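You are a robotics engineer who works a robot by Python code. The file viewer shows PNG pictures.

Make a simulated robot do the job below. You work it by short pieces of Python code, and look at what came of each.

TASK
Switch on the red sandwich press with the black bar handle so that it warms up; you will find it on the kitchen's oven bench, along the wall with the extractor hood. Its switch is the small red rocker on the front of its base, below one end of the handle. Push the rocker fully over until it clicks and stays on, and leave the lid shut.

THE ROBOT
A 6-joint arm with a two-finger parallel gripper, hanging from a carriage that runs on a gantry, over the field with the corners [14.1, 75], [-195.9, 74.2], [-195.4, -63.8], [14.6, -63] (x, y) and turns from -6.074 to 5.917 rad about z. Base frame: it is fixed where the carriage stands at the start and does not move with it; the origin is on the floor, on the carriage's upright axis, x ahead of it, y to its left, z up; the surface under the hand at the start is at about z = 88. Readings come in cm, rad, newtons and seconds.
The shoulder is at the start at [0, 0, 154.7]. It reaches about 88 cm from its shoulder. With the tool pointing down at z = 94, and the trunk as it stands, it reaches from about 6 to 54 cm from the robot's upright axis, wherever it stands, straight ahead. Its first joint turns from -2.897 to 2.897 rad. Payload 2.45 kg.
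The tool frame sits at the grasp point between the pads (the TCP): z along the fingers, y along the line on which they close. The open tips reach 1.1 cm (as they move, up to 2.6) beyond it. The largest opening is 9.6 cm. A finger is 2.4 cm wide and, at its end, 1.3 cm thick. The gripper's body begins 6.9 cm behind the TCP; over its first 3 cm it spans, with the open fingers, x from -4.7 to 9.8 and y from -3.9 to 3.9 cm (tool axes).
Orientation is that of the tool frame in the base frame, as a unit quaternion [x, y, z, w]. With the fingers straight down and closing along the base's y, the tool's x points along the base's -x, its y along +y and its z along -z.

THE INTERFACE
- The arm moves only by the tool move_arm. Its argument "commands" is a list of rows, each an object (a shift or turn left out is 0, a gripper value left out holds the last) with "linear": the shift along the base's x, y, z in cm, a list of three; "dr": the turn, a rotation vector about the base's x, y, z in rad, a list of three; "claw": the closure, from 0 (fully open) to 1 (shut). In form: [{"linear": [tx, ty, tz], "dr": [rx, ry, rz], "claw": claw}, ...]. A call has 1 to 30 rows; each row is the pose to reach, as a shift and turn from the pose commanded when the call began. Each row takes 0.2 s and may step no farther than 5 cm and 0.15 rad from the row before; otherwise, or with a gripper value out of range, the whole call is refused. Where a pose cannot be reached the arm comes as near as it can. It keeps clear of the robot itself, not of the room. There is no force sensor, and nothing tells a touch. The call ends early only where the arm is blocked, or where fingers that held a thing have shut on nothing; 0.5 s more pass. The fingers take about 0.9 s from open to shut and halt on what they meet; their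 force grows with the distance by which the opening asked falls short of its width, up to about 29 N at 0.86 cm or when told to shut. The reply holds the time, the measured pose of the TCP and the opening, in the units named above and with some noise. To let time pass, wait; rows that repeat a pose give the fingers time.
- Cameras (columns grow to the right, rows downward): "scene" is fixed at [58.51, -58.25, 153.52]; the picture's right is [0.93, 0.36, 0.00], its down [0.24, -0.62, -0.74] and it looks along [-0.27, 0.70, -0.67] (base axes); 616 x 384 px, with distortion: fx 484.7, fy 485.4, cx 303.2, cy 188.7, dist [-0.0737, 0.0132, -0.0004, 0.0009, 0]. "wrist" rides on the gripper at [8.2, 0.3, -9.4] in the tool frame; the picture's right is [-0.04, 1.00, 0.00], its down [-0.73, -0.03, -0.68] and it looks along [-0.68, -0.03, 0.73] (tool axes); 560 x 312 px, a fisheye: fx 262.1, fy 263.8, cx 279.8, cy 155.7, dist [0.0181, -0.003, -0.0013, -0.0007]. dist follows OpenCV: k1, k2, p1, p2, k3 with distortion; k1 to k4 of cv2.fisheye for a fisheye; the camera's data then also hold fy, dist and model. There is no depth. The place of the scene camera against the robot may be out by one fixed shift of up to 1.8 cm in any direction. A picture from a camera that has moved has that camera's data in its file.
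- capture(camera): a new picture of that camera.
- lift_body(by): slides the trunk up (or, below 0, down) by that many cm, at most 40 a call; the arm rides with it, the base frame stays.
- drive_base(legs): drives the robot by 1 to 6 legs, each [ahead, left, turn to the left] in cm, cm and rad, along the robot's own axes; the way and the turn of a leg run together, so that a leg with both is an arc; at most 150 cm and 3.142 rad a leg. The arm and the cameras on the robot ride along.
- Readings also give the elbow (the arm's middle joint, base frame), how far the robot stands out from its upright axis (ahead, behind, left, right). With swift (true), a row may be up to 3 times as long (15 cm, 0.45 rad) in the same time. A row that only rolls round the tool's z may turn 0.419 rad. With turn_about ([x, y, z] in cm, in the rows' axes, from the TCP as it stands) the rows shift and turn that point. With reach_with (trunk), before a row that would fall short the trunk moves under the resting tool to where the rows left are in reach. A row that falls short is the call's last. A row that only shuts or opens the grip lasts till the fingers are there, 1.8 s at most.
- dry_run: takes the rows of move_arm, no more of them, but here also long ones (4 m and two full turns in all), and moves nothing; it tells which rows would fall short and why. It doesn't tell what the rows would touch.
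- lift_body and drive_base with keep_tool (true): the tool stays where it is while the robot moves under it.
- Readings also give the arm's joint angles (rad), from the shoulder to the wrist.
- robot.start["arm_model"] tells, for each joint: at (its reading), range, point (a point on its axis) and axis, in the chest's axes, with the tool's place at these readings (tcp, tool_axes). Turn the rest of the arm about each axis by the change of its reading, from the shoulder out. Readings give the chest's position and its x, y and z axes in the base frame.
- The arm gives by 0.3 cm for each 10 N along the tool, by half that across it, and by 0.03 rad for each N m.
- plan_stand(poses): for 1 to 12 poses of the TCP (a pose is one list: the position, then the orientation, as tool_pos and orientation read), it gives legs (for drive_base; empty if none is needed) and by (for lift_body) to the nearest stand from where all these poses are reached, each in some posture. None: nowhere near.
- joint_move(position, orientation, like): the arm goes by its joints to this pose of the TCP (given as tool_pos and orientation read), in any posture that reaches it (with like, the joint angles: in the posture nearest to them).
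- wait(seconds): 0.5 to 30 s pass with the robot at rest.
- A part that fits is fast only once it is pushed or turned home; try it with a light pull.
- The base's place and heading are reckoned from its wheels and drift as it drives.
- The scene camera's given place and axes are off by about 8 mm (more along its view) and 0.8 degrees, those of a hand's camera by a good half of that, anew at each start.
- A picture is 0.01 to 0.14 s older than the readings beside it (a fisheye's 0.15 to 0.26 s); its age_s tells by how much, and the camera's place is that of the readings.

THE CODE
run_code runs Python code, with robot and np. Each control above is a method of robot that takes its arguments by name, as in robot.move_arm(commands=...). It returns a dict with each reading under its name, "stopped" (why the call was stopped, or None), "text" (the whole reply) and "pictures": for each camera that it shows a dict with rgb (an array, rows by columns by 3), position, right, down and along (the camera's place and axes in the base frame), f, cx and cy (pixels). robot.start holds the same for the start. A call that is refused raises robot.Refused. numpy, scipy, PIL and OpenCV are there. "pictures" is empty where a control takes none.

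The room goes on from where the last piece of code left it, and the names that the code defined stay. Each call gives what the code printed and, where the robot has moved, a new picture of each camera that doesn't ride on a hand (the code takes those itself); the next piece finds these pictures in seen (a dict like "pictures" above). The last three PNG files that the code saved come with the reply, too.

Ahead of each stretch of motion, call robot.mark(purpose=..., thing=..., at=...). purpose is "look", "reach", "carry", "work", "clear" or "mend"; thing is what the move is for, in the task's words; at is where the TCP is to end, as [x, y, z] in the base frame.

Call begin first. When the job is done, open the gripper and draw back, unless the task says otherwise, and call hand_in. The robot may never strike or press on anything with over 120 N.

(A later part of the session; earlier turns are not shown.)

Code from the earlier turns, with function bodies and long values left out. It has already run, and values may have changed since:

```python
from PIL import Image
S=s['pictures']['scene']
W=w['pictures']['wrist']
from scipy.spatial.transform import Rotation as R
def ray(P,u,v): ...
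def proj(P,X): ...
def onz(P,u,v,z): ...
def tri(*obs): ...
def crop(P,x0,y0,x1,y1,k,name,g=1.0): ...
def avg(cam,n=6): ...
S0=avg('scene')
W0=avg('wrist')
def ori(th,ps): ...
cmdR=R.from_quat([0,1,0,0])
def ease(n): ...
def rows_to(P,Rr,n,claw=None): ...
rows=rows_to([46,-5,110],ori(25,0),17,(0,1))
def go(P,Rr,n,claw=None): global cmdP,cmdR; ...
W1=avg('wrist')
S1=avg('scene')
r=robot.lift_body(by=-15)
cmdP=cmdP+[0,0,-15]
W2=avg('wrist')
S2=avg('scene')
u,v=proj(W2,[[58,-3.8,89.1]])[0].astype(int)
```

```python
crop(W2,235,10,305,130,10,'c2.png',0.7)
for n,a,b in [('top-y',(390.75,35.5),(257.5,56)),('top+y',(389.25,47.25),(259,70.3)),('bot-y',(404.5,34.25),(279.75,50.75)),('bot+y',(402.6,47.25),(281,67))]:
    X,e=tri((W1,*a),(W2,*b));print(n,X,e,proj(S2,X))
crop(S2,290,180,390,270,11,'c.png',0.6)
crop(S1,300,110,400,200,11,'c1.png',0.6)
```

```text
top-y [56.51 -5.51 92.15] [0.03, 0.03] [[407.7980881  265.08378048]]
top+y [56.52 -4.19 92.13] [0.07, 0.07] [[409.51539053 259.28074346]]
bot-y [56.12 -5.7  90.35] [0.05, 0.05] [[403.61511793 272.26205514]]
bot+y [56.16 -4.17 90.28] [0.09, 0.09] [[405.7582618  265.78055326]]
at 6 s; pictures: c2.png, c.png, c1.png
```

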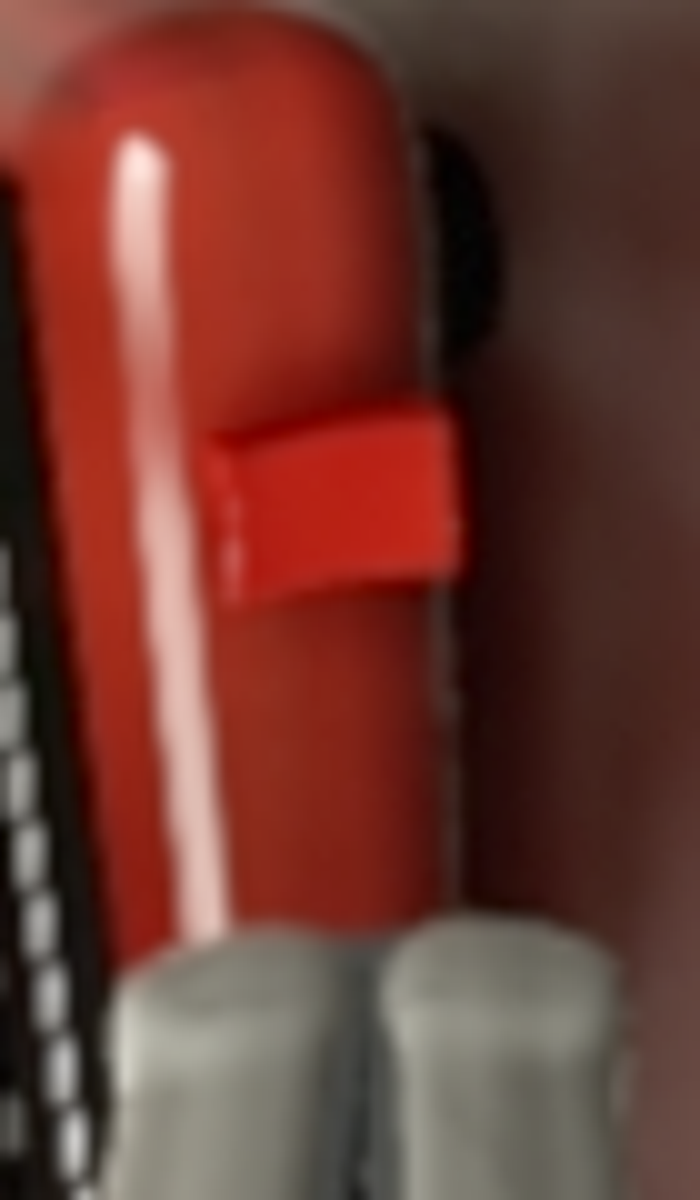

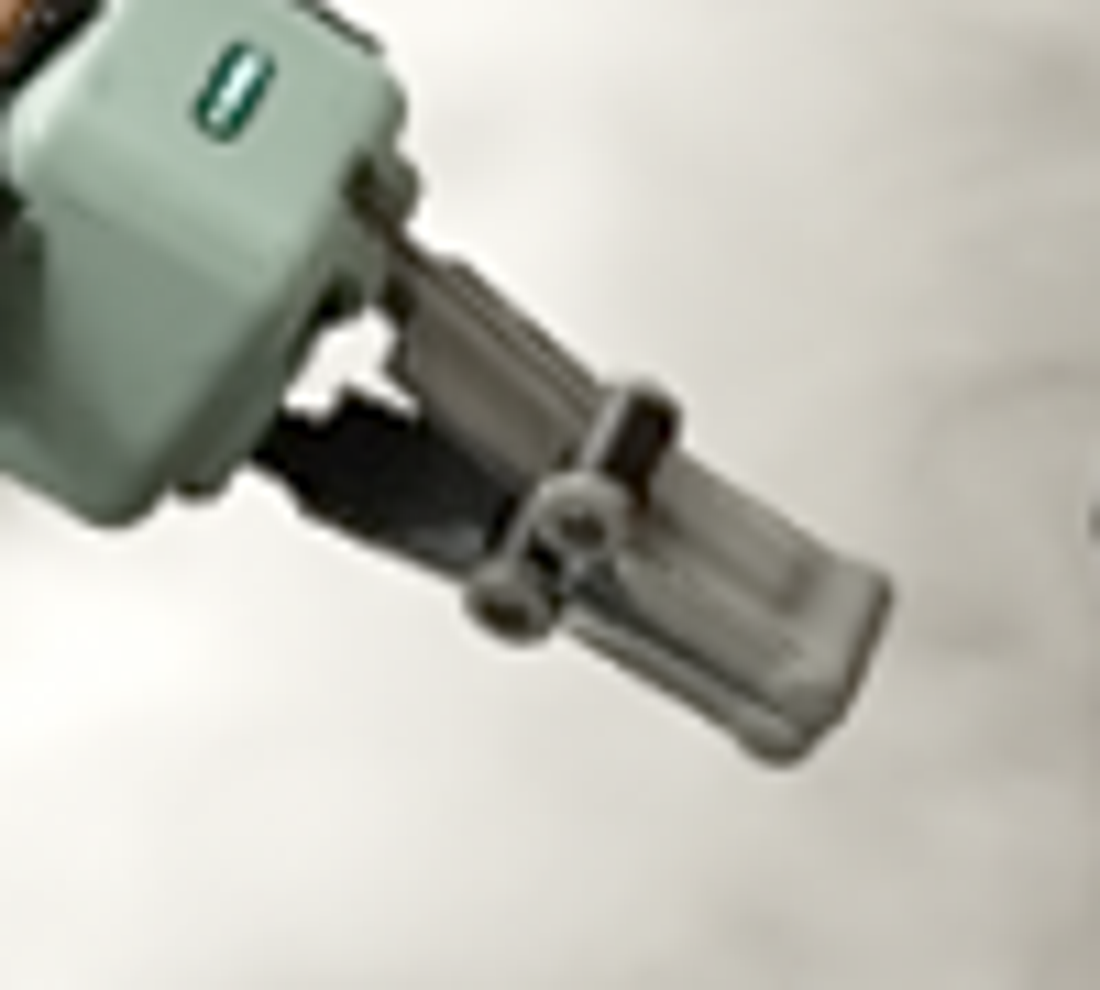

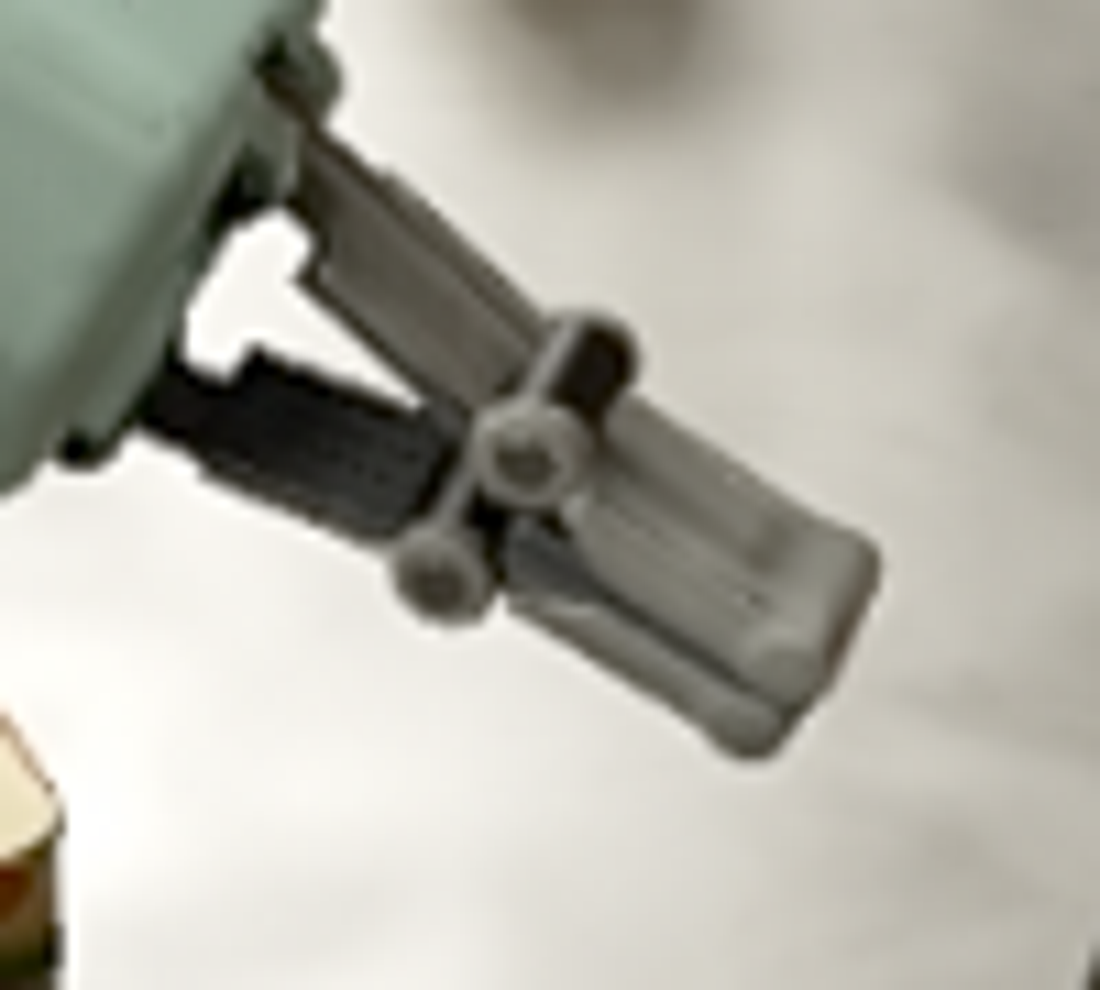

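```python
from scipy.optimize import least_squares
def toolpose(W):
    # tool pose from the (nominal) camera data
    C=np.stack([W['right'],W['down'],W['along']],1)
    Rt=C@Cm.T; return W['position']-Rt@pm,Rt
rr=[robot.capture(camera='wrist') for _ in range(6)]
Cm=np.mean([R.from_quat(q['orientation']).as_matrix().T@np.stack([q['pictures']['wrist'][k] for k in('right','down','along')],1) for q in rr],0)
pm=np.mean([R.from_quat(q['orientation']).inv().apply(q['pictures']['wrist']['position']-np.array(q['tool_pos'])) for q in rr],0)
print(Cm,pm,[q['tool_pos'] for q in rr])
def adj(P,e):
    C=np.stack([P['right'],P['down'],P['along']],1);Q=dict(P)
    Q['position']=P['position']+C@e[:3];C=C@R.from_rotvec(e[3:]).as_matrix()
    Q['right'],Q['down'],Q['along']=C.T;return Q
V=dict(W0=W0,W1=W1,W2=W2,S=S0)
pts={'t-':([56.5,-5.5,92.1],dict(W1=(390.75,35.5),W2=(257,54.5))),
't+':([56.5,-4.2,92.1],dict(W1=(389.25,47.25),W2=(258.3,70.3),S=(417.6,262.5))),
'b-':([56.1,-5.7,90.3],dict(W1=(404.5,34.25),W2=(279.75,50.75),S=(412.6,274.6))),
'b+':([56.1,-4.2,90.3],dict(W1=(402.6,47.25),W2=(281,67),W0=(433.3,173.7))),
'logo':([70,7,100],dict(S=(513,201),W0=(468.5,252))),
'sw':([33,8,91],dict(S=(304.5,184),W0=(543,62),W1=(516,274)))}
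names=list(pts)
def res(p):
    ew,es=p[:6],p[6:12];k=p[12:17];X=p[17:].reshape(-1,3)
    A={n:adj(v,es if n[0]=='S' else ew) for n,v in V.items()}
    r=[ew[:3]/0.3,ew[3:]/0.006,es[:3]/1.1,es[3:]/0.01,[(k[0]-1.3)/0.2]]
    for n,x in zip(names,X):
        for c,uv in pts[n][1].items(): r.append((proj(A[c],x)[0]-uv)/(2 if n=='sw' else 0.7))
    def T(w,x): o,Rt=toolpose(V[w]);return o+Rt@np.array(x)
    for c,w,x,uv in [('W2','W2',[k[0],-k[1],k[2]],(234.5,170.2)),('W2','W2',[k[0],k[1],k[2]],(302.8,166.8)),
      ('W0','W0',[k[0],-k[3],k[4]],(108.2,198.8)),('W0','W0',[k[0],k[3],k[4]],(439.5,191.2)),
      ('S','W2',[k[0],-k[1],k[2]],(342.05,226.95)),('S','W2',[k[0],k[1],k[2]],(335.7,234.6)),
      ('S','W1',[k[0],-k[1],k[2]],(347.7,151.3)),('S','W1',[k[0],k[1],k[2]],(339.5,162.4)),
      ('S','W0',[-k[0],-k[3],k[4]],(170.3,302.5))]:
        r.append((proj(A[c],T(w,x))[0]-uv)/0.6)
    r.append([(k[3]-k[1]-4.8)/0.08])
    return np.concatenate(r)
def fit():
    p0=np.concatenate([np.zeros(12),[1.3,1.2,-2.5,6,-4],np.ravel([pts[n][0] for n in names])])
    f=least_squares(res,p0);sd=np.sqrt(np.diag(np.linalg.inv(f.jac.T@f.jac)))
    print('cost',f.cost,'ew',f.x[:6].round(3),'es',f.x[6:12].round(3),'k',f.x[12:17].round(2))
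    for n,x,s in zip(names,f.x[17:].reshape(-1,3),sd[17:].reshape(-1,3)):print(n,x.round(2),s.round(2))
    print(f.fun.round(1));return f
f=fit();ew,es=f.x[:6],f.x[6:12]
o,Rt=toolpose(W2);A2=adj(W2,ew)
for uv in [(247,113),(250,106),(262,102),(271,103),(284,101),(297,110),(271,112)]:
    c,d=ray(A2,*uv);c=Rt.T@(c-o);d=Rt.T@d
    print(uv,[(c+d*(x-c[0])/d[0]).round(2) for x in(1.2,0.9)])
AS=adj(S2,es)
for uv in [(370.7,233.6),(366.5,244.5),(361.5,249.3)]:
    c,d=ray(AS,*uv);c=Rt.T@(c-o);d=Rt.T@d
    print(uv,[(c+d*(x-c[0])/d[0]).round(2) for x in(1.1,-1.1)])
```

```text
Traceback (most recent call last):
  File "code7", line 8, in <module>
    Cm=np.mean([R.from_quat(q['orientation']).as_matrix().T@np.stack([q['pictures']['wrist'][k] for k in('right','down','along')],1) for q in rr],0)
                            ~^^^^^^^^^^^^^^^
KeyError: 'orientation'
at 6 s; pictures: none, as the robot has not moved
```

```python
Cm=np.mean([R.from_quat(q).as_matrix().T@np.stack([w_[k] for k in('right','down','along')],1) for q,w_ in [([0,1,0,0],W0),([-0.597,0.598,-0.378,0.379],W1),(r['orientation'],W2)]],0)
pm=np.mean([R.from_quat(q).inv().apply(w_['position']-np.array(p)) for q,w_,p in [([0,1,0,0],W0,[34.18,-29.9,108.14]),([-0.597,0.598,-0.378,0.379],W1,[46.01,-5.09,110.1]),(r['orientation'],W2,r['tool_pos'])]],0)
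print(Cm,pm)
def adj(P,e):
    C=np.stack([P['right'],P['down'],P['along']],1);Q=dict(P)
    Q['position']=P['position']+C@e[:3];C=C@R.from_rotvec(e[3:]).as_matrix()
    Q['right'],Q['down'],Q['along']=C.T;return Q
V=dict(W0=W0,W1=W1,W2=W2,S=S0)
pts={'t-':([56.5,-5.5,92.1],dict(W1=(390.75,35.5),W2=(257,54.5))),
't+':([56.5,-4.2,92.1],dict(W1=(389.25,47.25),W2=(258.3,70.3),S=(417.6,262.5))),
'b-':([56.1,-5.7,90.3],dict(W1=(404.5,34.25),W2=(279.75,50.75),S=(412.6,274.6))),
'b+':([56.1,-4.2,90.3],dict(W1=(402.6,47.25),W2=(281,67),W0=(433.3,173.7))),
'logo':([70,7,100],dict(S=(513,201),W0=(468.5,252))),
'sw':([33,8,91],dict(S=(304.5,184),W0=(543,62),W1=(516,274)))}
names=list(pts)
def res(p):
    ew,es=p[:6],p[6:12];k=p[12:17];X=p[17:].reshape(-1,3)
    A={n:adj(v,es if n[0]=='S' else ew) for n,v in V.items()}
    r=[ew[:3]/0.3,ew[3:]/0.006,es[:3]/1.1,es[3:]/0.01,[(k[0]-1.3)/0.2]]
    for n,x in zip(names,X):
        for c,uv in pts[n][1].items(): r.append((proj(A[c],x)[0]-uv)/(2 if n=='sw' else 0.7))
    def T(w,x): o,Rt=toolpose(V[w]);return o+Rt@np.array(x)
    for c,w,x,uv in [('W2','W2',[k[0],-k[1],k[2]],(234.5,170.2)),('W2','W2',[k[0],k[1],k[2]],(302.8,166.8)),
      ('W0','W0',[k[0],-k[3],k[4]],(108.2,198.8)),('W0','W0',[k[0],k[3],k[4]],(439.5,191.2)),
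      ('S','W2',[k[0],-k[1],k[2]],(342.05,226.95)),('S','W2',[k[0],k[1],k[2]],(335.7,234.6)),
      ('S','W1',[k[0],-k[1],k[2]],(347.7,151.3)),('S','W1',[k[0],k[1],k[2]],(339.5,162.4)),
      ('S','W0',[-k[0],-k[3],k[4]],(170.3,302.5))]:
        r.append((proj(A[c],T(w,x))[0]-uv)/0.6)
    r.append([(k[3]-k[1]-4.8)/0.08])
    return np.concatenate(r)
def fit():
    p0=np.concatenate([np.zeros(12),[1.3,1.2,-2.5,6,-4],np.ravel([pts[n][0] for n in names])])
    f=least_squares(res,p0);sd=np.sqrt(np.diag(np.linalg.inv(f.jac.T@f.jac)))
    print('cost',f.cost,'ew',f.x[:6].round(3),'es',f.x[6:12].round(3),'k',f.x[12:17].round(2))
    for n,x,s in zip(names,f.x[17:].reshape(-1,3),sd[17:].reshape(-1,3)):print(n,x.round(2),s.round(2))
    print(f.fun.round(1));return f
f=fit();ew,es=f.x[:6],f.x[6:12]
o,Rt=toolpose(W2);A2=adj(W2,ew)
for uv in [(247,113),(250,106),(262,102),(271,103),(284,101),(297,110),(271,112)]:
    c,d=ray(A2,*uv);c=Rt.T@(c-o);d=Rt.T@d
    print(uv,[(c+d*(x-c[0])/d[0]).round(2) for x in(1.2,0.9)])
AS=adj(S2,es)
for uv in [(370.7,233.6),(366.5,244.5),(361.5,249.3)]:
    c,d=ray(AS,*uv);c=Rt.T@(c-o);d=Rt.T@d
    print(uv,[(c+d*(x-c[0])/d[0]).round(2) for x in(1.1,-1.1)])
```

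```text
[[-0.04000196 -0.73387572 -0.67812046]
 [ 0.99917394 -0.02848689 -0.02810298]
 [ 0.00132479 -0.67864413  0.73444573]] [ 8.14019792  0.32440768 -9.27390933]
cost 12.751558146314066 ew [ 0.321 -0.004  0.452  0.007  0.005 -0.002] es [ 0.429  0.132  1.504 -0.    -0.017 -0.002] k [ 1.23  1.23 -2.36  6.05 -3.81]
t- [56.62 -5.48 91.69] [0.2  0.13 0.12]
t+ [56.64 -4.1  91.66] [0.17 0.12 0.11]
b- [56.33 -5.54 89.82] [0.17 0.12 0.12]
b+ [56.24 -4.1  89.81] [0.2  0.14 0.13]
logo [68.59  6.24 99.99] [0.27 0.29 0.25]
sw [32.77  6.42 92.55] [0.19 0.63 0.61]
[ 1.1 -0.   1.5  1.1  0.8 -0.3  0.4  0.1  1.4 -0.  -1.7 -0.2 -0.4 -0.1
 -1.   0.2  0.7 -0.4 -0.8  0.5  0.1 -0.1 -1.  -0.8 -0.   0.2  0.3 -0.8
  0.7 -0.1 -0.9  0.1  0.7 -0.1  0.1 -0.   0.2  0.3  0.1 -0.3 -0.8  0.3
 -0.3 -0.1 -0.6  0.2 -1.4  0.3  1.4 -0.2 -0.7 -0.2  0.8  0.6  0.4 -0.2
  0.7 -0.3 -0.4  0.1 -0.6  0.4  0.1  0.3]
(247, 113) [array([ 1.2 , -1.13,  1.34]), array([ 0.9 , -1.21,  1.8 ])]
(250, 106) [array([ 1.2 , -1.04,  1.95]), array([ 0.9 , -1.12,  2.45])]
(262, 102) [array([ 1.2 , -0.47,  2.28]), array([ 0.9 , -0.52,  2.79])]
(271, 103) [array([ 1.2 , -0.02,  2.16]), array([ 0.9 , -0.05,  2.66])]
(284, 101) [array([1.2 , 0.61, 2.31]), array([0.9 , 0.61, 2.82])]
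(297, 110) [array([1.2 , 1.21, 1.45]), array([0.9 , 1.24, 1.92])]
(271, 112) [array([ 1.2 , -0.  ,  1.34]), array([ 0.9 , -0.03,  1.81])]
(370.7, 233.6) [array([ 1.1 , -3.3 ,  1.67]), array([-1.1 , -0.97,  2.31])]
(366.5, 244.5) [array([ 1.1 , -0.66,  2.42]), array([-1.1 ,  1.78,  3.09])]
(361.5, 249.3) [array([1.1 , 0.95, 2.39]), array([-1.1 ,  3.47,  3.06])]
at 6 s; pictures: none, as the robot has not moved
```

```python
A0,A1=adj(W0,ew),adj(W1,ew)
print('sandwich bottom',tri((AS,305,202),(A0,522,49),(A1,536,245)))
print('sponge top',tri((AS,199,381),(A0,232,39)))
Xs=tri((AS,199,381),(A0,232,39))[0]
print('sponge bottom',[onz(A0,238,28,z).round(2) for z in(87,87.5,88,88.5)])
print('foot',[onz(A2,284.5,36,z).round(2) for z in(87,87.5,88,88.5)])
print('handle root',tri((A1,350,50),(A2,194,81)))
print('handle corner',tri((A1,381,70),(AS,398,234)))
# base lower edge silhouettes
for A,uv in [(A1,(398.5,28)),(A2,(278,45))]:
    print([onz(A,*uv,z).round(2) for z in(88.5,89,89.5,90)])
print(robot.dry_run(commands=rows_to([54.5,-4.8,90.3],ori(25,0),8))['text'])
crop(W1,490,205,560,312,9,'c1.png',0.6)
crop(W0,480,0,560,80,10,'c2.png',0.6)
crop(S0,245,145,325,230,10,'c.png',0.6)
```

```text
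sandwich bottom (array([32.96,  5.9 , 88.13]), [0.23, 0.09, 0.26])
sponge top (array([ 33.94, -34.34,  91.12]), [0.05, 0.05])
sponge bottom [array([ 33.9 , -34.26,  87.  ]), array([ 33.78, -34.18,  87.5 ]), array([ 33.65, -34.1 ,  88.  ]), array([ 33.53, -34.01,  88.5 ])]
foot [array([61.23, -5.14, 87.  ]), array([60.19, -5.48, 87.5 ]), array([59.15, -5.82, 88.  ]), array([58.12, -6.16, 88.5 ])]
handle root (array([56.97, -4.33, 96.97]), [0.13, 0.13])
handle corner (array([52.78, -3.78, 96.52]), [0.09, 0.09])
[array([58.35, -5.6 , 88.5 ]), array([57.93, -5.74, 89.  ]), array([57.51, -5.89, 89.5 ]), array([57.09, -6.04, 90.  ])]
[array([59.58, -4.9 , 88.5 ]), array([58.47, -5.3 , 89.  ]), array([57.35, -5.71, 89.5 ]), array([56.24, -6.11, 90.  ])]
every row is in reach
at 6 s; pictures: scene, c1.png, c2.png, c.png
```

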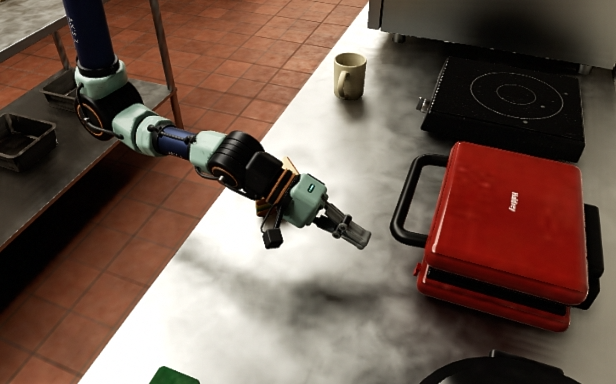

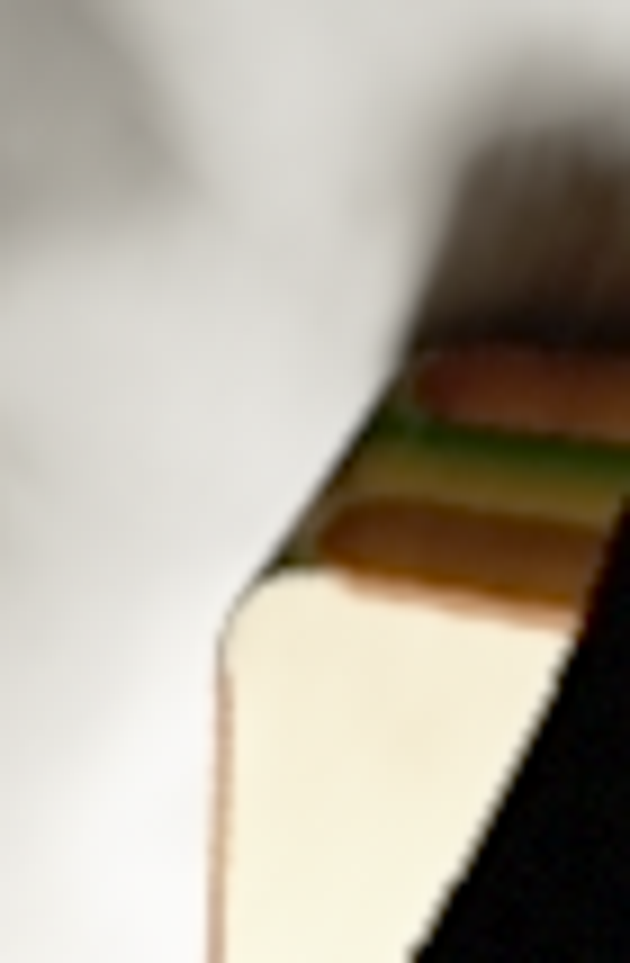

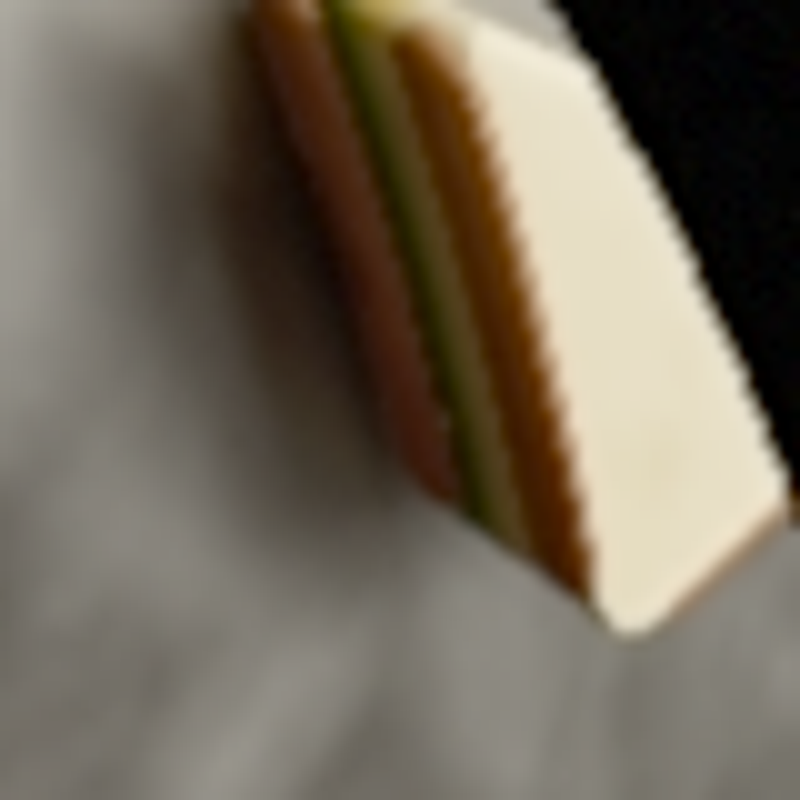

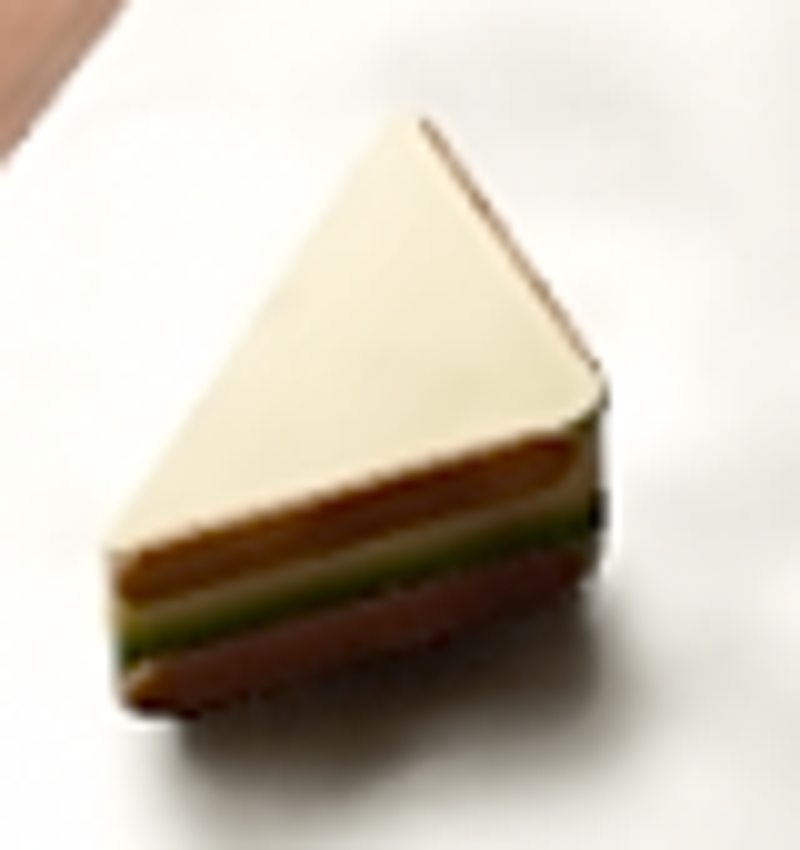

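```python
cmdP=np.array([46.0,-5.06,95.08])
robot.mark(purpose='reach',thing='red rocker of the sandwich press',at=[52.5,-4.8,90.5])
r=go([52.5,-4.8,90.5],ori(25,0),7)
W3=avg('wrist');S3=avg('scene')
print(toolpose(W3))
A3=adj(W3,ew)
print(proj(A3,f.x[17:29].reshape(-1,3)))
crop(W3,0,0,560,312,3,'w.png',0.8)
crop(W3,210,55,320,145,10,'c2.png',0.7)
crop(S3,330,210,450,310,9,'c.png',0.6)
```

```text
time_s: 8.2
tool_pos: [52.52, -4.81, 90.35]
orientation: [-0.596, 0.598, -0.378, 0.379]
grip_width: 0.0
joint angles: [0.147, -0.035, 0.0, 1.583, 0.314, -0.44, -1.916]
elbow: [2.31, -0.35, 104.07]
joints allow a turn about the tool's z of: [4.887, -1.047]
trunk travel left (down, up): [-35.0, 25.2]
robot x, y, heading: [0.3, -0.08, 0.001]
stands out: [55.2, 9.4, 9.9, 15.6]
chest position: [-0.01, -0.05, 139.68]
chest axes: [[1.0, 0.0, 0.0], [0.0, 1.0, 0.0], [0.0, 0.0, 1.0]]
(array([52.37299115, -4.79045087, 90.48460178]), array([[-3.52682831e-04, -4.25326604e-01,  9.04919460e-01],
       [-1.00003654e+00,  3.10434901e-03,  1.08485176e-03],
       [-3.24673595e-03, -9.04976435e-01, -4.25431008e-01]]))
[[219.87534185 102.59636945]
 [224.34112045 122.67331511]
 [253.23448183  94.84541748]
 [256.36157897 117.12676575]]
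at 8 s; pictures: scene, w.png, c2.png, c.png
```

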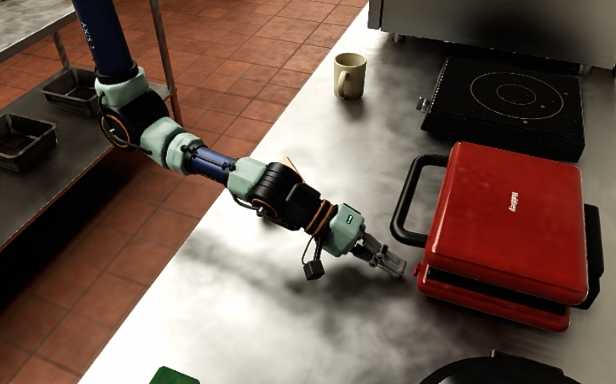

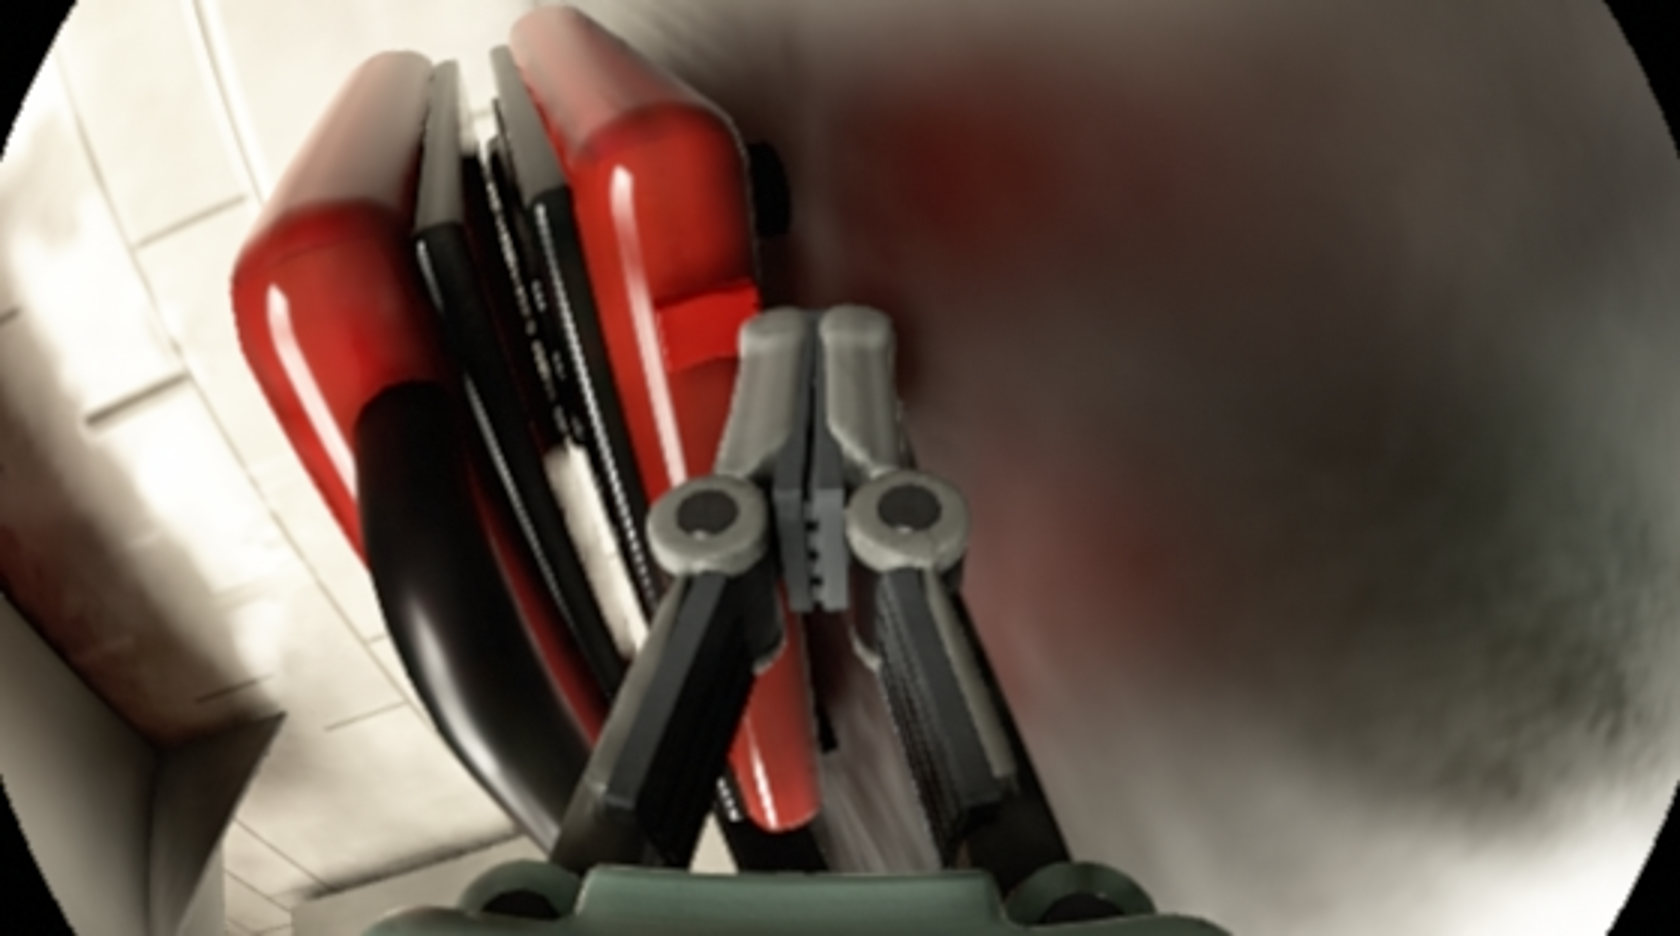

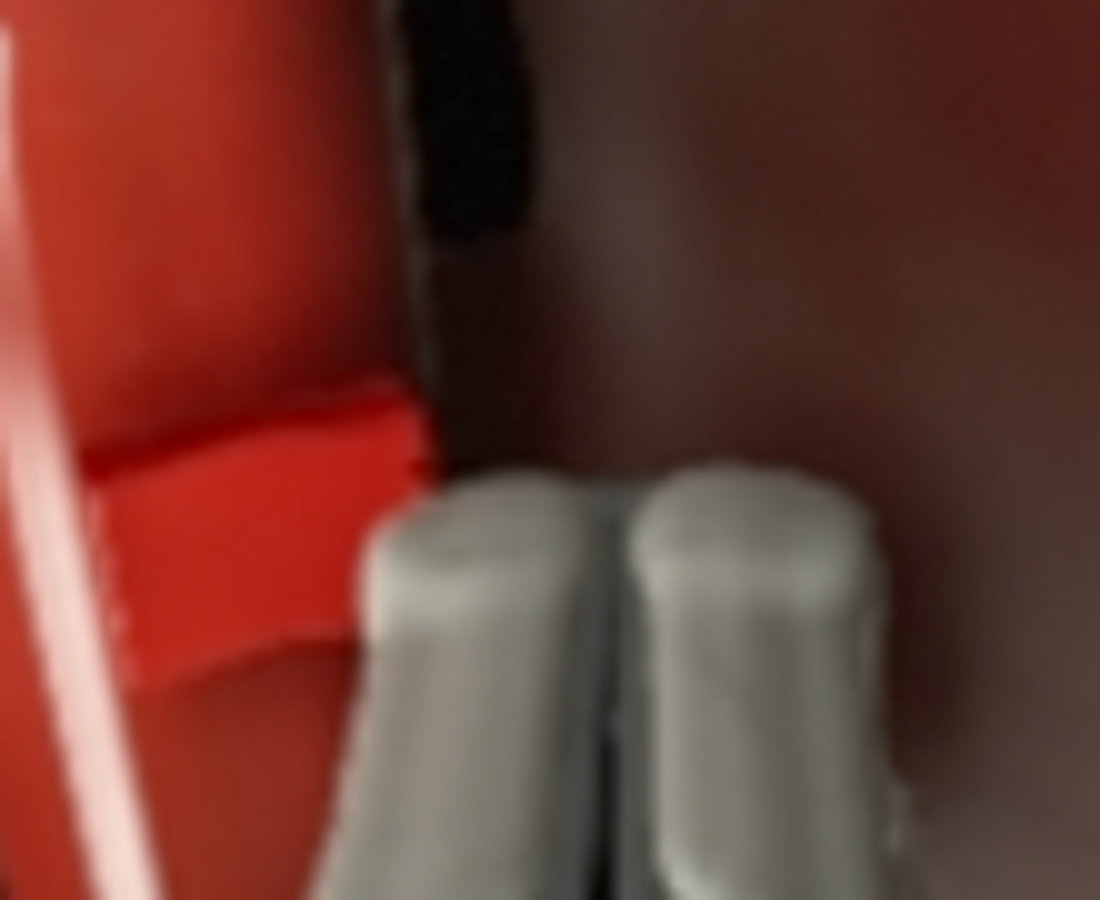

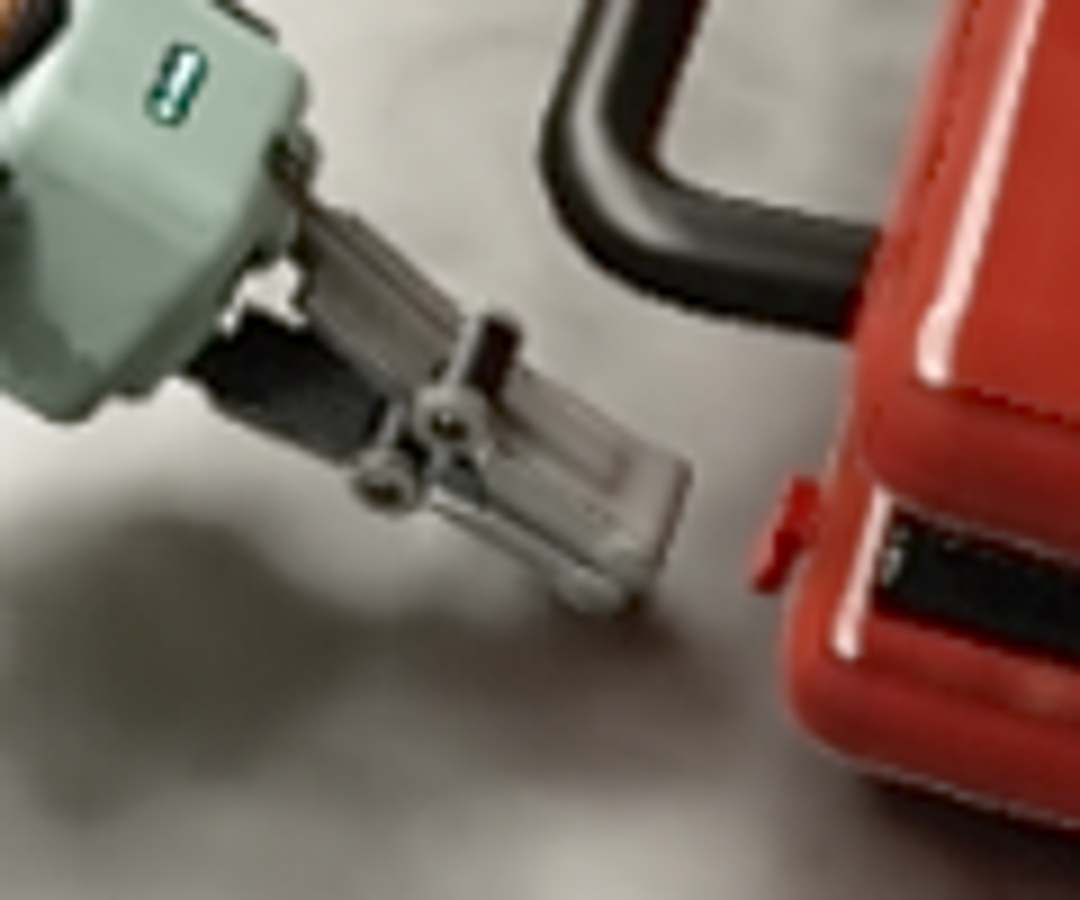

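```python
V['W3']=W3
pts['t-'][1]['W3']=(218.3,103.0);pts['t+'][1]['W3']=(222.7,123.5);pts['b-'][1]['W3']=(251.3,94.7)
f=fit();ew,es=f.x[:6],f.x[6:12]
AS=adj(S3,es);A3=adj(W3,ew);A2=adj(W2,ew)
for n,uv,z in [('tip far',(406.5,261.7),90.2),('tip near',(402.5,273),90.2),('rocker low near',(412.8,274),89.8),('rocker low far',(414,268.5),89.9),('rocker top',(417.6,262.7),91.7),('base',(417,280),91),('base2',(421.5,259),91)]:
    print(n,onz(AS,*uv,z).round(2))
def ony(P,u,v,y):
    o,d=ray(P,u,v); return (o+d*(y-o[1])/d[1]).round(2)
for uv in [(246,112),(248,107),(254,103.5),(261,101.7),(271,103),(283,101),(294,104),(298,112)]:
    print(uv,ony(A3,*uv,-5.95))
print('foot',tri((A3,263,63),(A2,284.7,34)))
crop(S3,390,250,430,290,25,'c.png',0.7)
```

```text
cost 15.073583459379133 ew [ 0.33   0.024  0.389  0.007  0.004 -0.002] es [ 0.478  0.118  1.64  -0.    -0.018 -0.002] k [ 1.26  1.23 -2.43  6.05 -3.87]
t- [56.49 -5.55 91.81] [0.17 0.11 0.08]
t+ [56.51 -4.17 91.79] [0.15 0.11 0.08]
b- [56.22 -5.62 89.95] [0.15 0.11 0.08]
b+ [56.22 -4.12 89.84] [0.19 0.14 0.13]
logo [ 68.44   6.13 100.06] [0.26 0.28 0.24]
sw [32.74  6.36 92.6 ] [0.19 0.63 0.61]
[ 1.1  0.1  1.3  1.2  0.6 -0.4  0.4  0.1  1.5 -0.  -1.8 -0.2 -0.2  0.2
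 -1.  -0.7  0.8  0.4 -0.  -0.2 -0.7 -0.4  0.4 -0.3 -1.2  0.5 -0.3 -0.7
 -0.3 -0.9  0.1 -0.8  0.6  0.7  0.2 -0.  -0.8  0.2  0.6 -0.   0.1 -0.
  0.4  0.5  0.2 -0.2 -0.8  0.3 -0.2 -0.  -0.6  0.1 -1.4  0.2  1.5 -0.1
 -1.  -0.1  1.   0.7  0.6 -0.1  0.9 -0.3 -0.5  0.1 -0.7  0.4  0.2  0.3]
tip far [54.78 -3.44 90.2 ]
tip near [54.7  -5.97 90.2 ]
rocker low near [56.29 -5.25 89.8 ]
rocker low far [56.23 -4.15 89.9 ]
rocker top [56.58 -4.3  91.7 ]
base [57.21 -7.18 91.  ]
base2 [56.99 -2.69 91.  ]
(246, 112) [54.22 -5.95 90.95]
(248, 107) [54.6  -5.95 90.71]
(254, 103.5) [54.76 -5.95 90.34]
(261, 101.7) [54.75 -5.95 89.96]
(271, 103) [54.38 -5.95 89.58]
(283, 101) [54.27 -5.95 88.97]
(294, 104) [53.75 -5.95 88.62]
(298, 112) [53.03 -5.95 88.79]
foot (array([59.07, -6.08, 88.06]), [0.03, 0.03])
at 8 s; pictures: c.png
```

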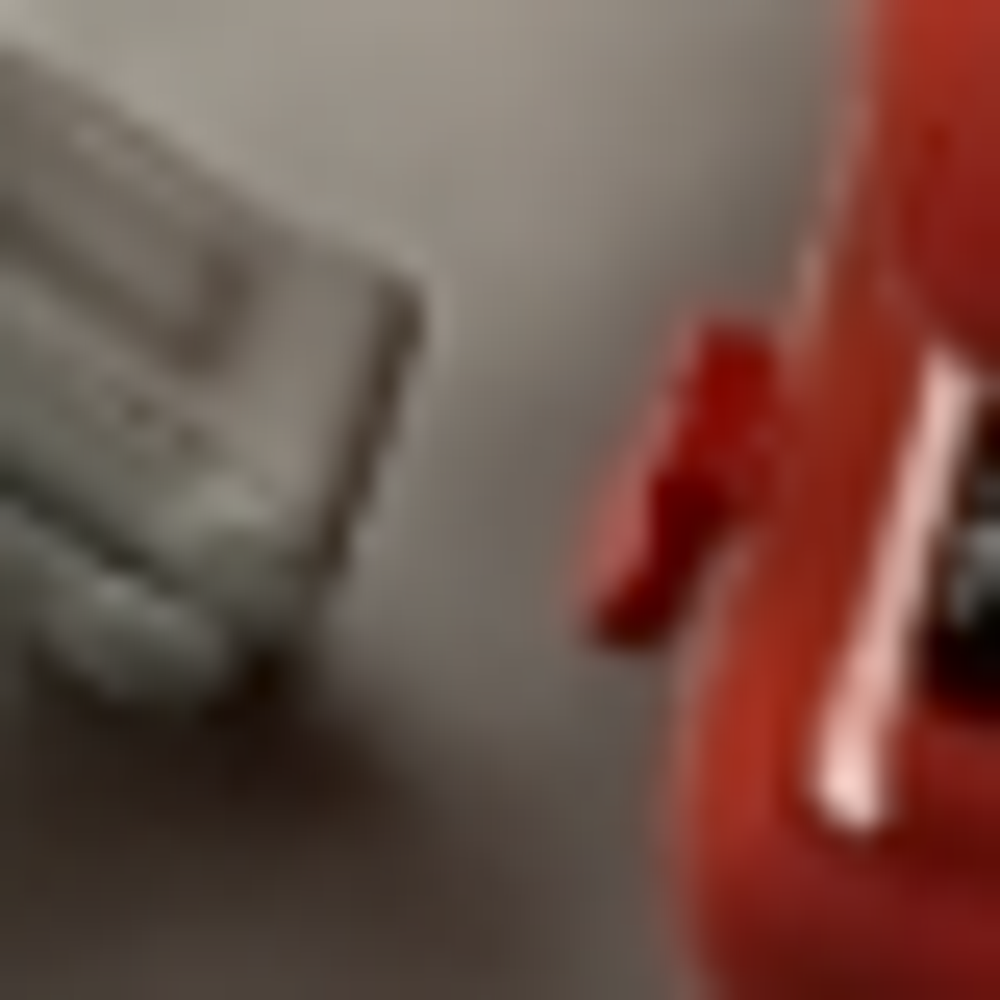

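```python
robot.mark(purpose='work',thing='red rocker of the sandwich press',at=[54.5,-4.8,90.5])
r=go([54.5,-4.8,90.5],ori(25,0),6)
W4=avg('wrist');S4=avg('scene')
print(toolpose(W4)[0])
A4=adj(W4,ew)
print(proj(A4,f.x[17:29].reshape(-1,3)))
crop(W4,0,0,560,312,3,'w.png',0.8)
crop(W4,200,65,310,155,10,'c2.png',0.7)
crop(S4,390,250,430,290,25,'c.png',0.7)
```

```text
time_s: 9.6
tool_pos: [54.12, -4.82, 90.48]
orientation: [-0.597, 0.598, -0.377, 0.379]
grip_width: 0.0
joint angles: [0.138, 0.017, 0.0, 1.527, 0.302, -0.435, -1.901]
elbow: [3.98, -0.74, 104.24]
joints allow a turn about the tool's z of: [4.887, -1.047]
trunk travel left (down, up): [-35.0, 25.2]
robot x, y, heading: [0.29, -0.08, 0.001]
stands out: [56.9, 9.4, 9.9, 15.6]
chest position: [-0.08, 0.08, 139.66]
chest axes: [[1.0, 0.0, -0.0008], [0.0, 1.0, 0.0001], [0.0008, -0.0001, 1.0]]
[54.13156542 -4.76410753 90.51011505]
[[227.50406873 118.35295071]
 [232.07052278 139.83992469]
 [264.10556484 109.19605703]
 [268.28386478 132.52882491]]
at 10 s; pictures: scene, w.png, c2.png, c.png
```

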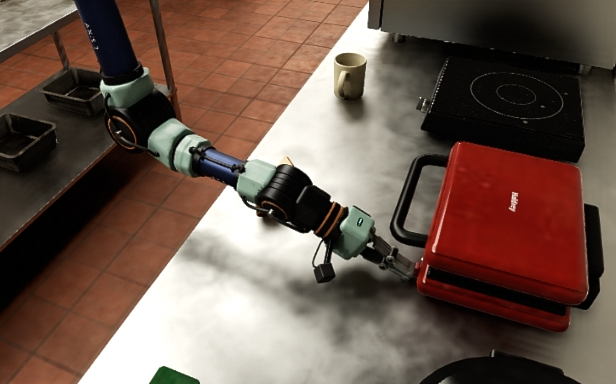

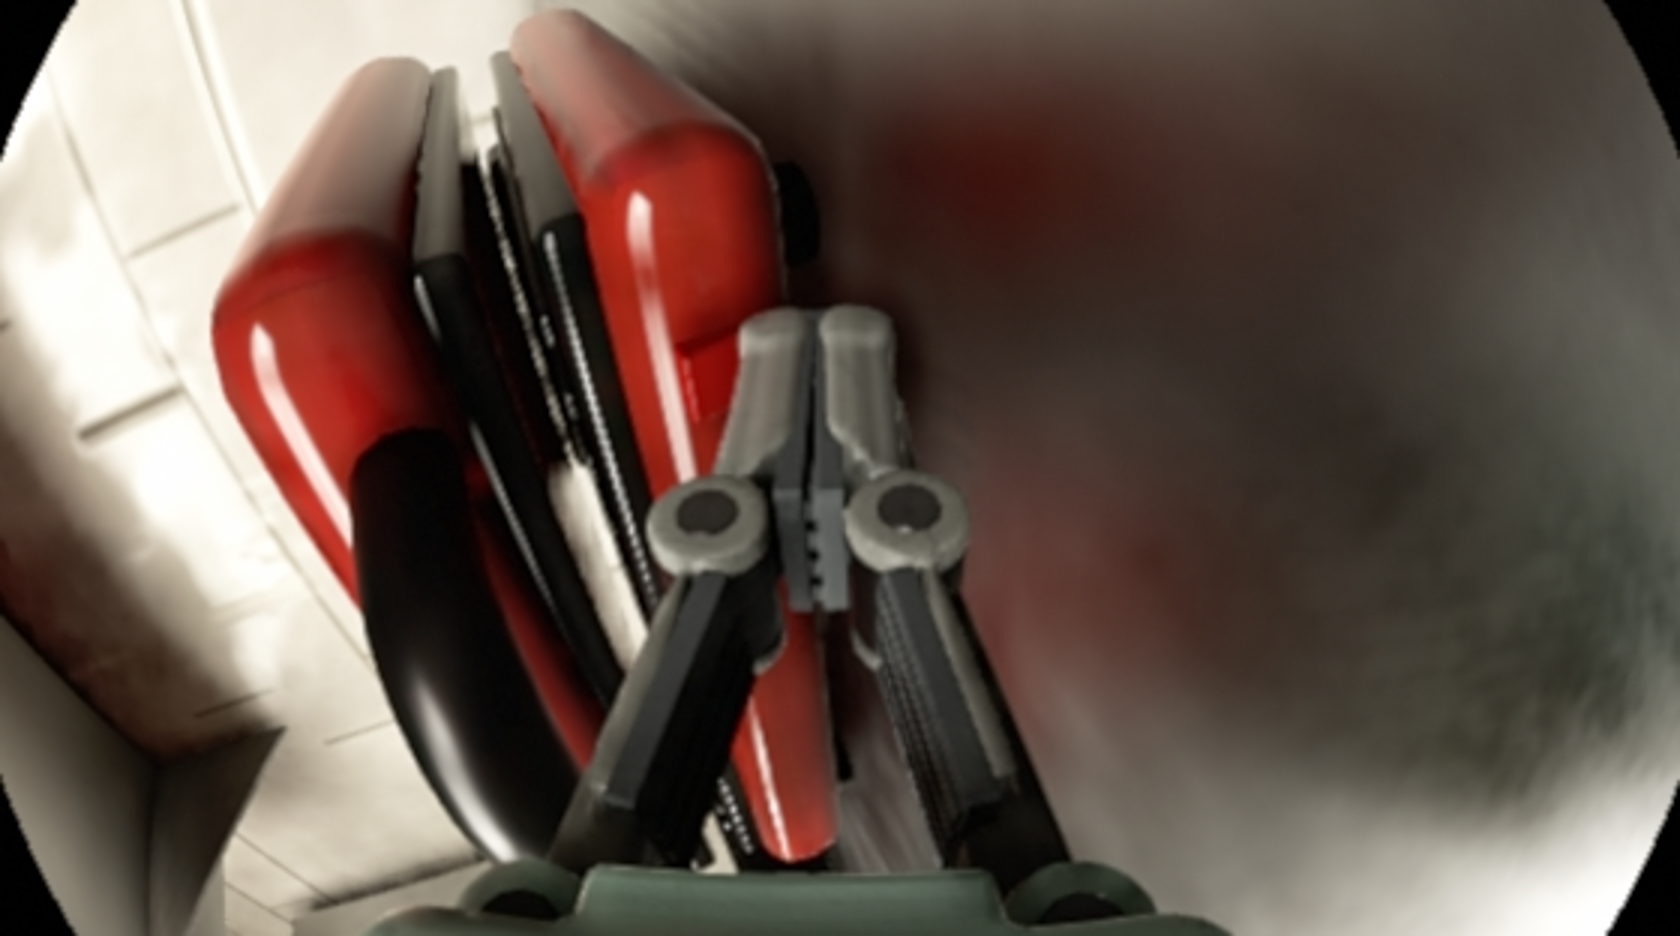

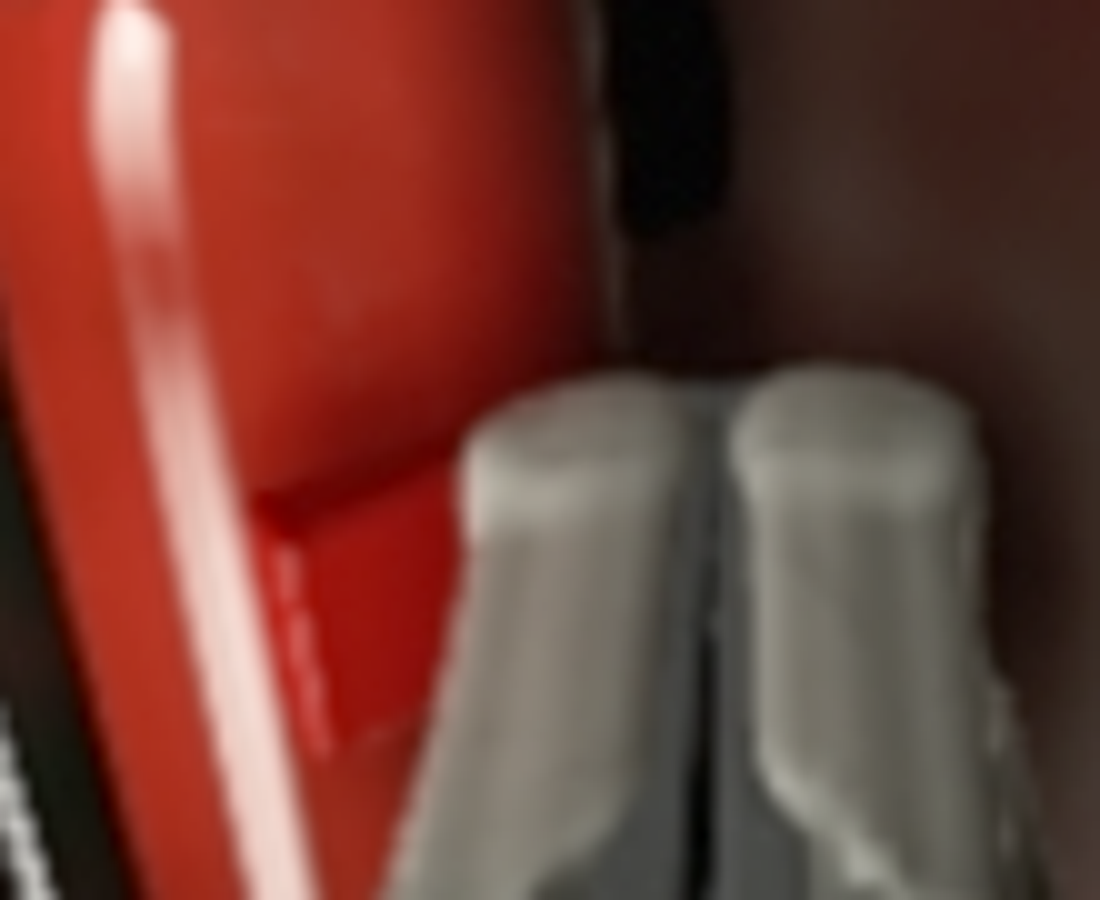

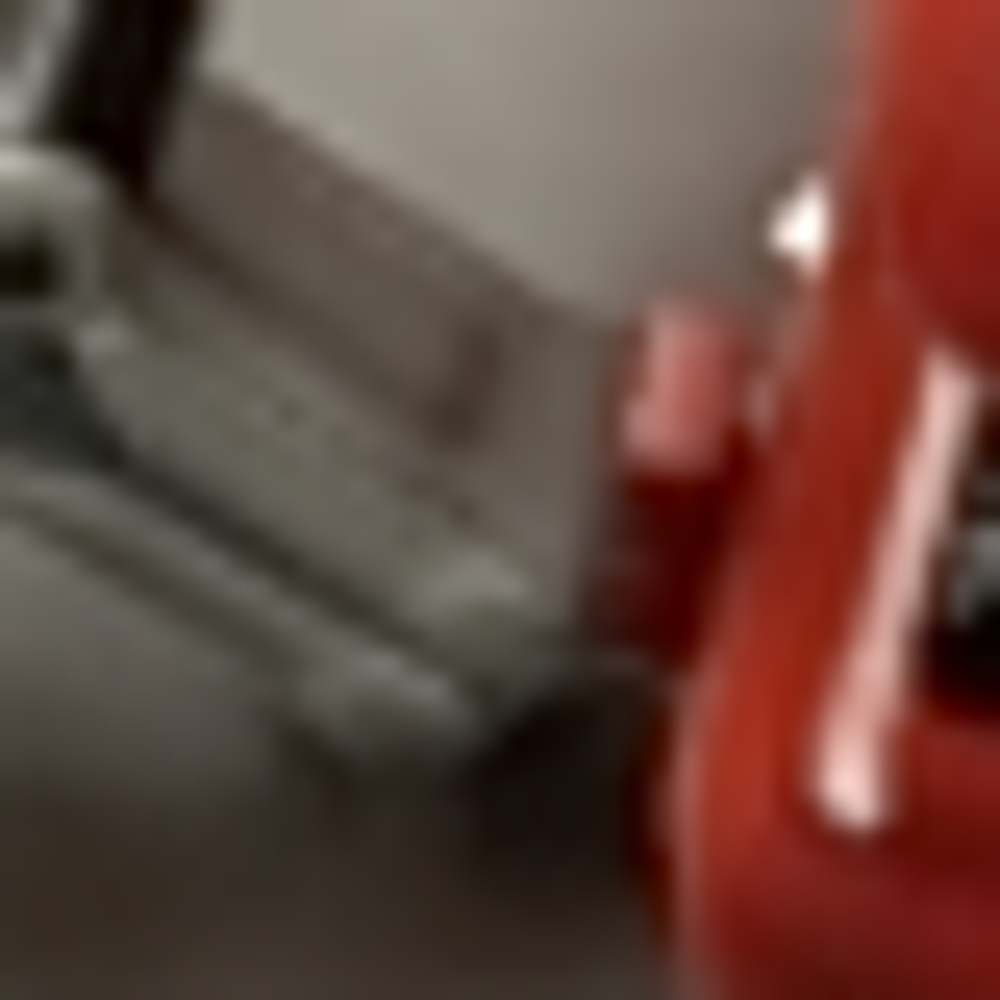

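```python
robot.mark(purpose='clear',thing='red rocker of the sandwich press',at=[46.5,-4.8,93.5])
rows=[{'linear':[-8*s,0,3*s*s]} for s in ease(6)]
r=robot.move_arm(commands=rows);print(r['text']);cmdP=cmdP+[-8,0,3]
W5=avg('wrist');S5=avg('scene')
crop(W5,0,0,560,312,3,'w.png',0.8)
crop(W5,210,20,320,110,10,'c2.png',0.7)
a=np.hstack([S2['rgb'][245:295,400:440],S5['rgb'][245:295,400:440]])
Image.fromarray(((a/255)**0.7*255).astype(np.uint8)).resize((1440,900),Image.BICUBIC).save('c.png')
```

```text
time_s: 11.2
tool_pos: [46.51, -4.57, 93.39]
orientation: [-0.597, 0.599, -0.377, 0.379]
grip_width: 0.0
joint angles: [0.171, -0.206, 0.0, 1.852, 0.304, -0.541, -1.902]
elbow: [-3.49, 0.62, 104.34]
joints allow a turn about the tool's z of: [4.887, -1.047]
trunk travel left (down, up): [-35.0, 25.2]
robot x, y, heading: [0.3, -0.08, 0.001]
stands out: [49.3, 9.6, 9.9, 15.4]
chest position: [-0.02, 0.09, 139.78]
chest axes: [[1.0, 0.0, -0.0002], [0.0, 1.0, 0.0], [0.0002, 0.0, 1.0]]
at 11 s; pictures: scene, w.png, c2.png, c.png
```

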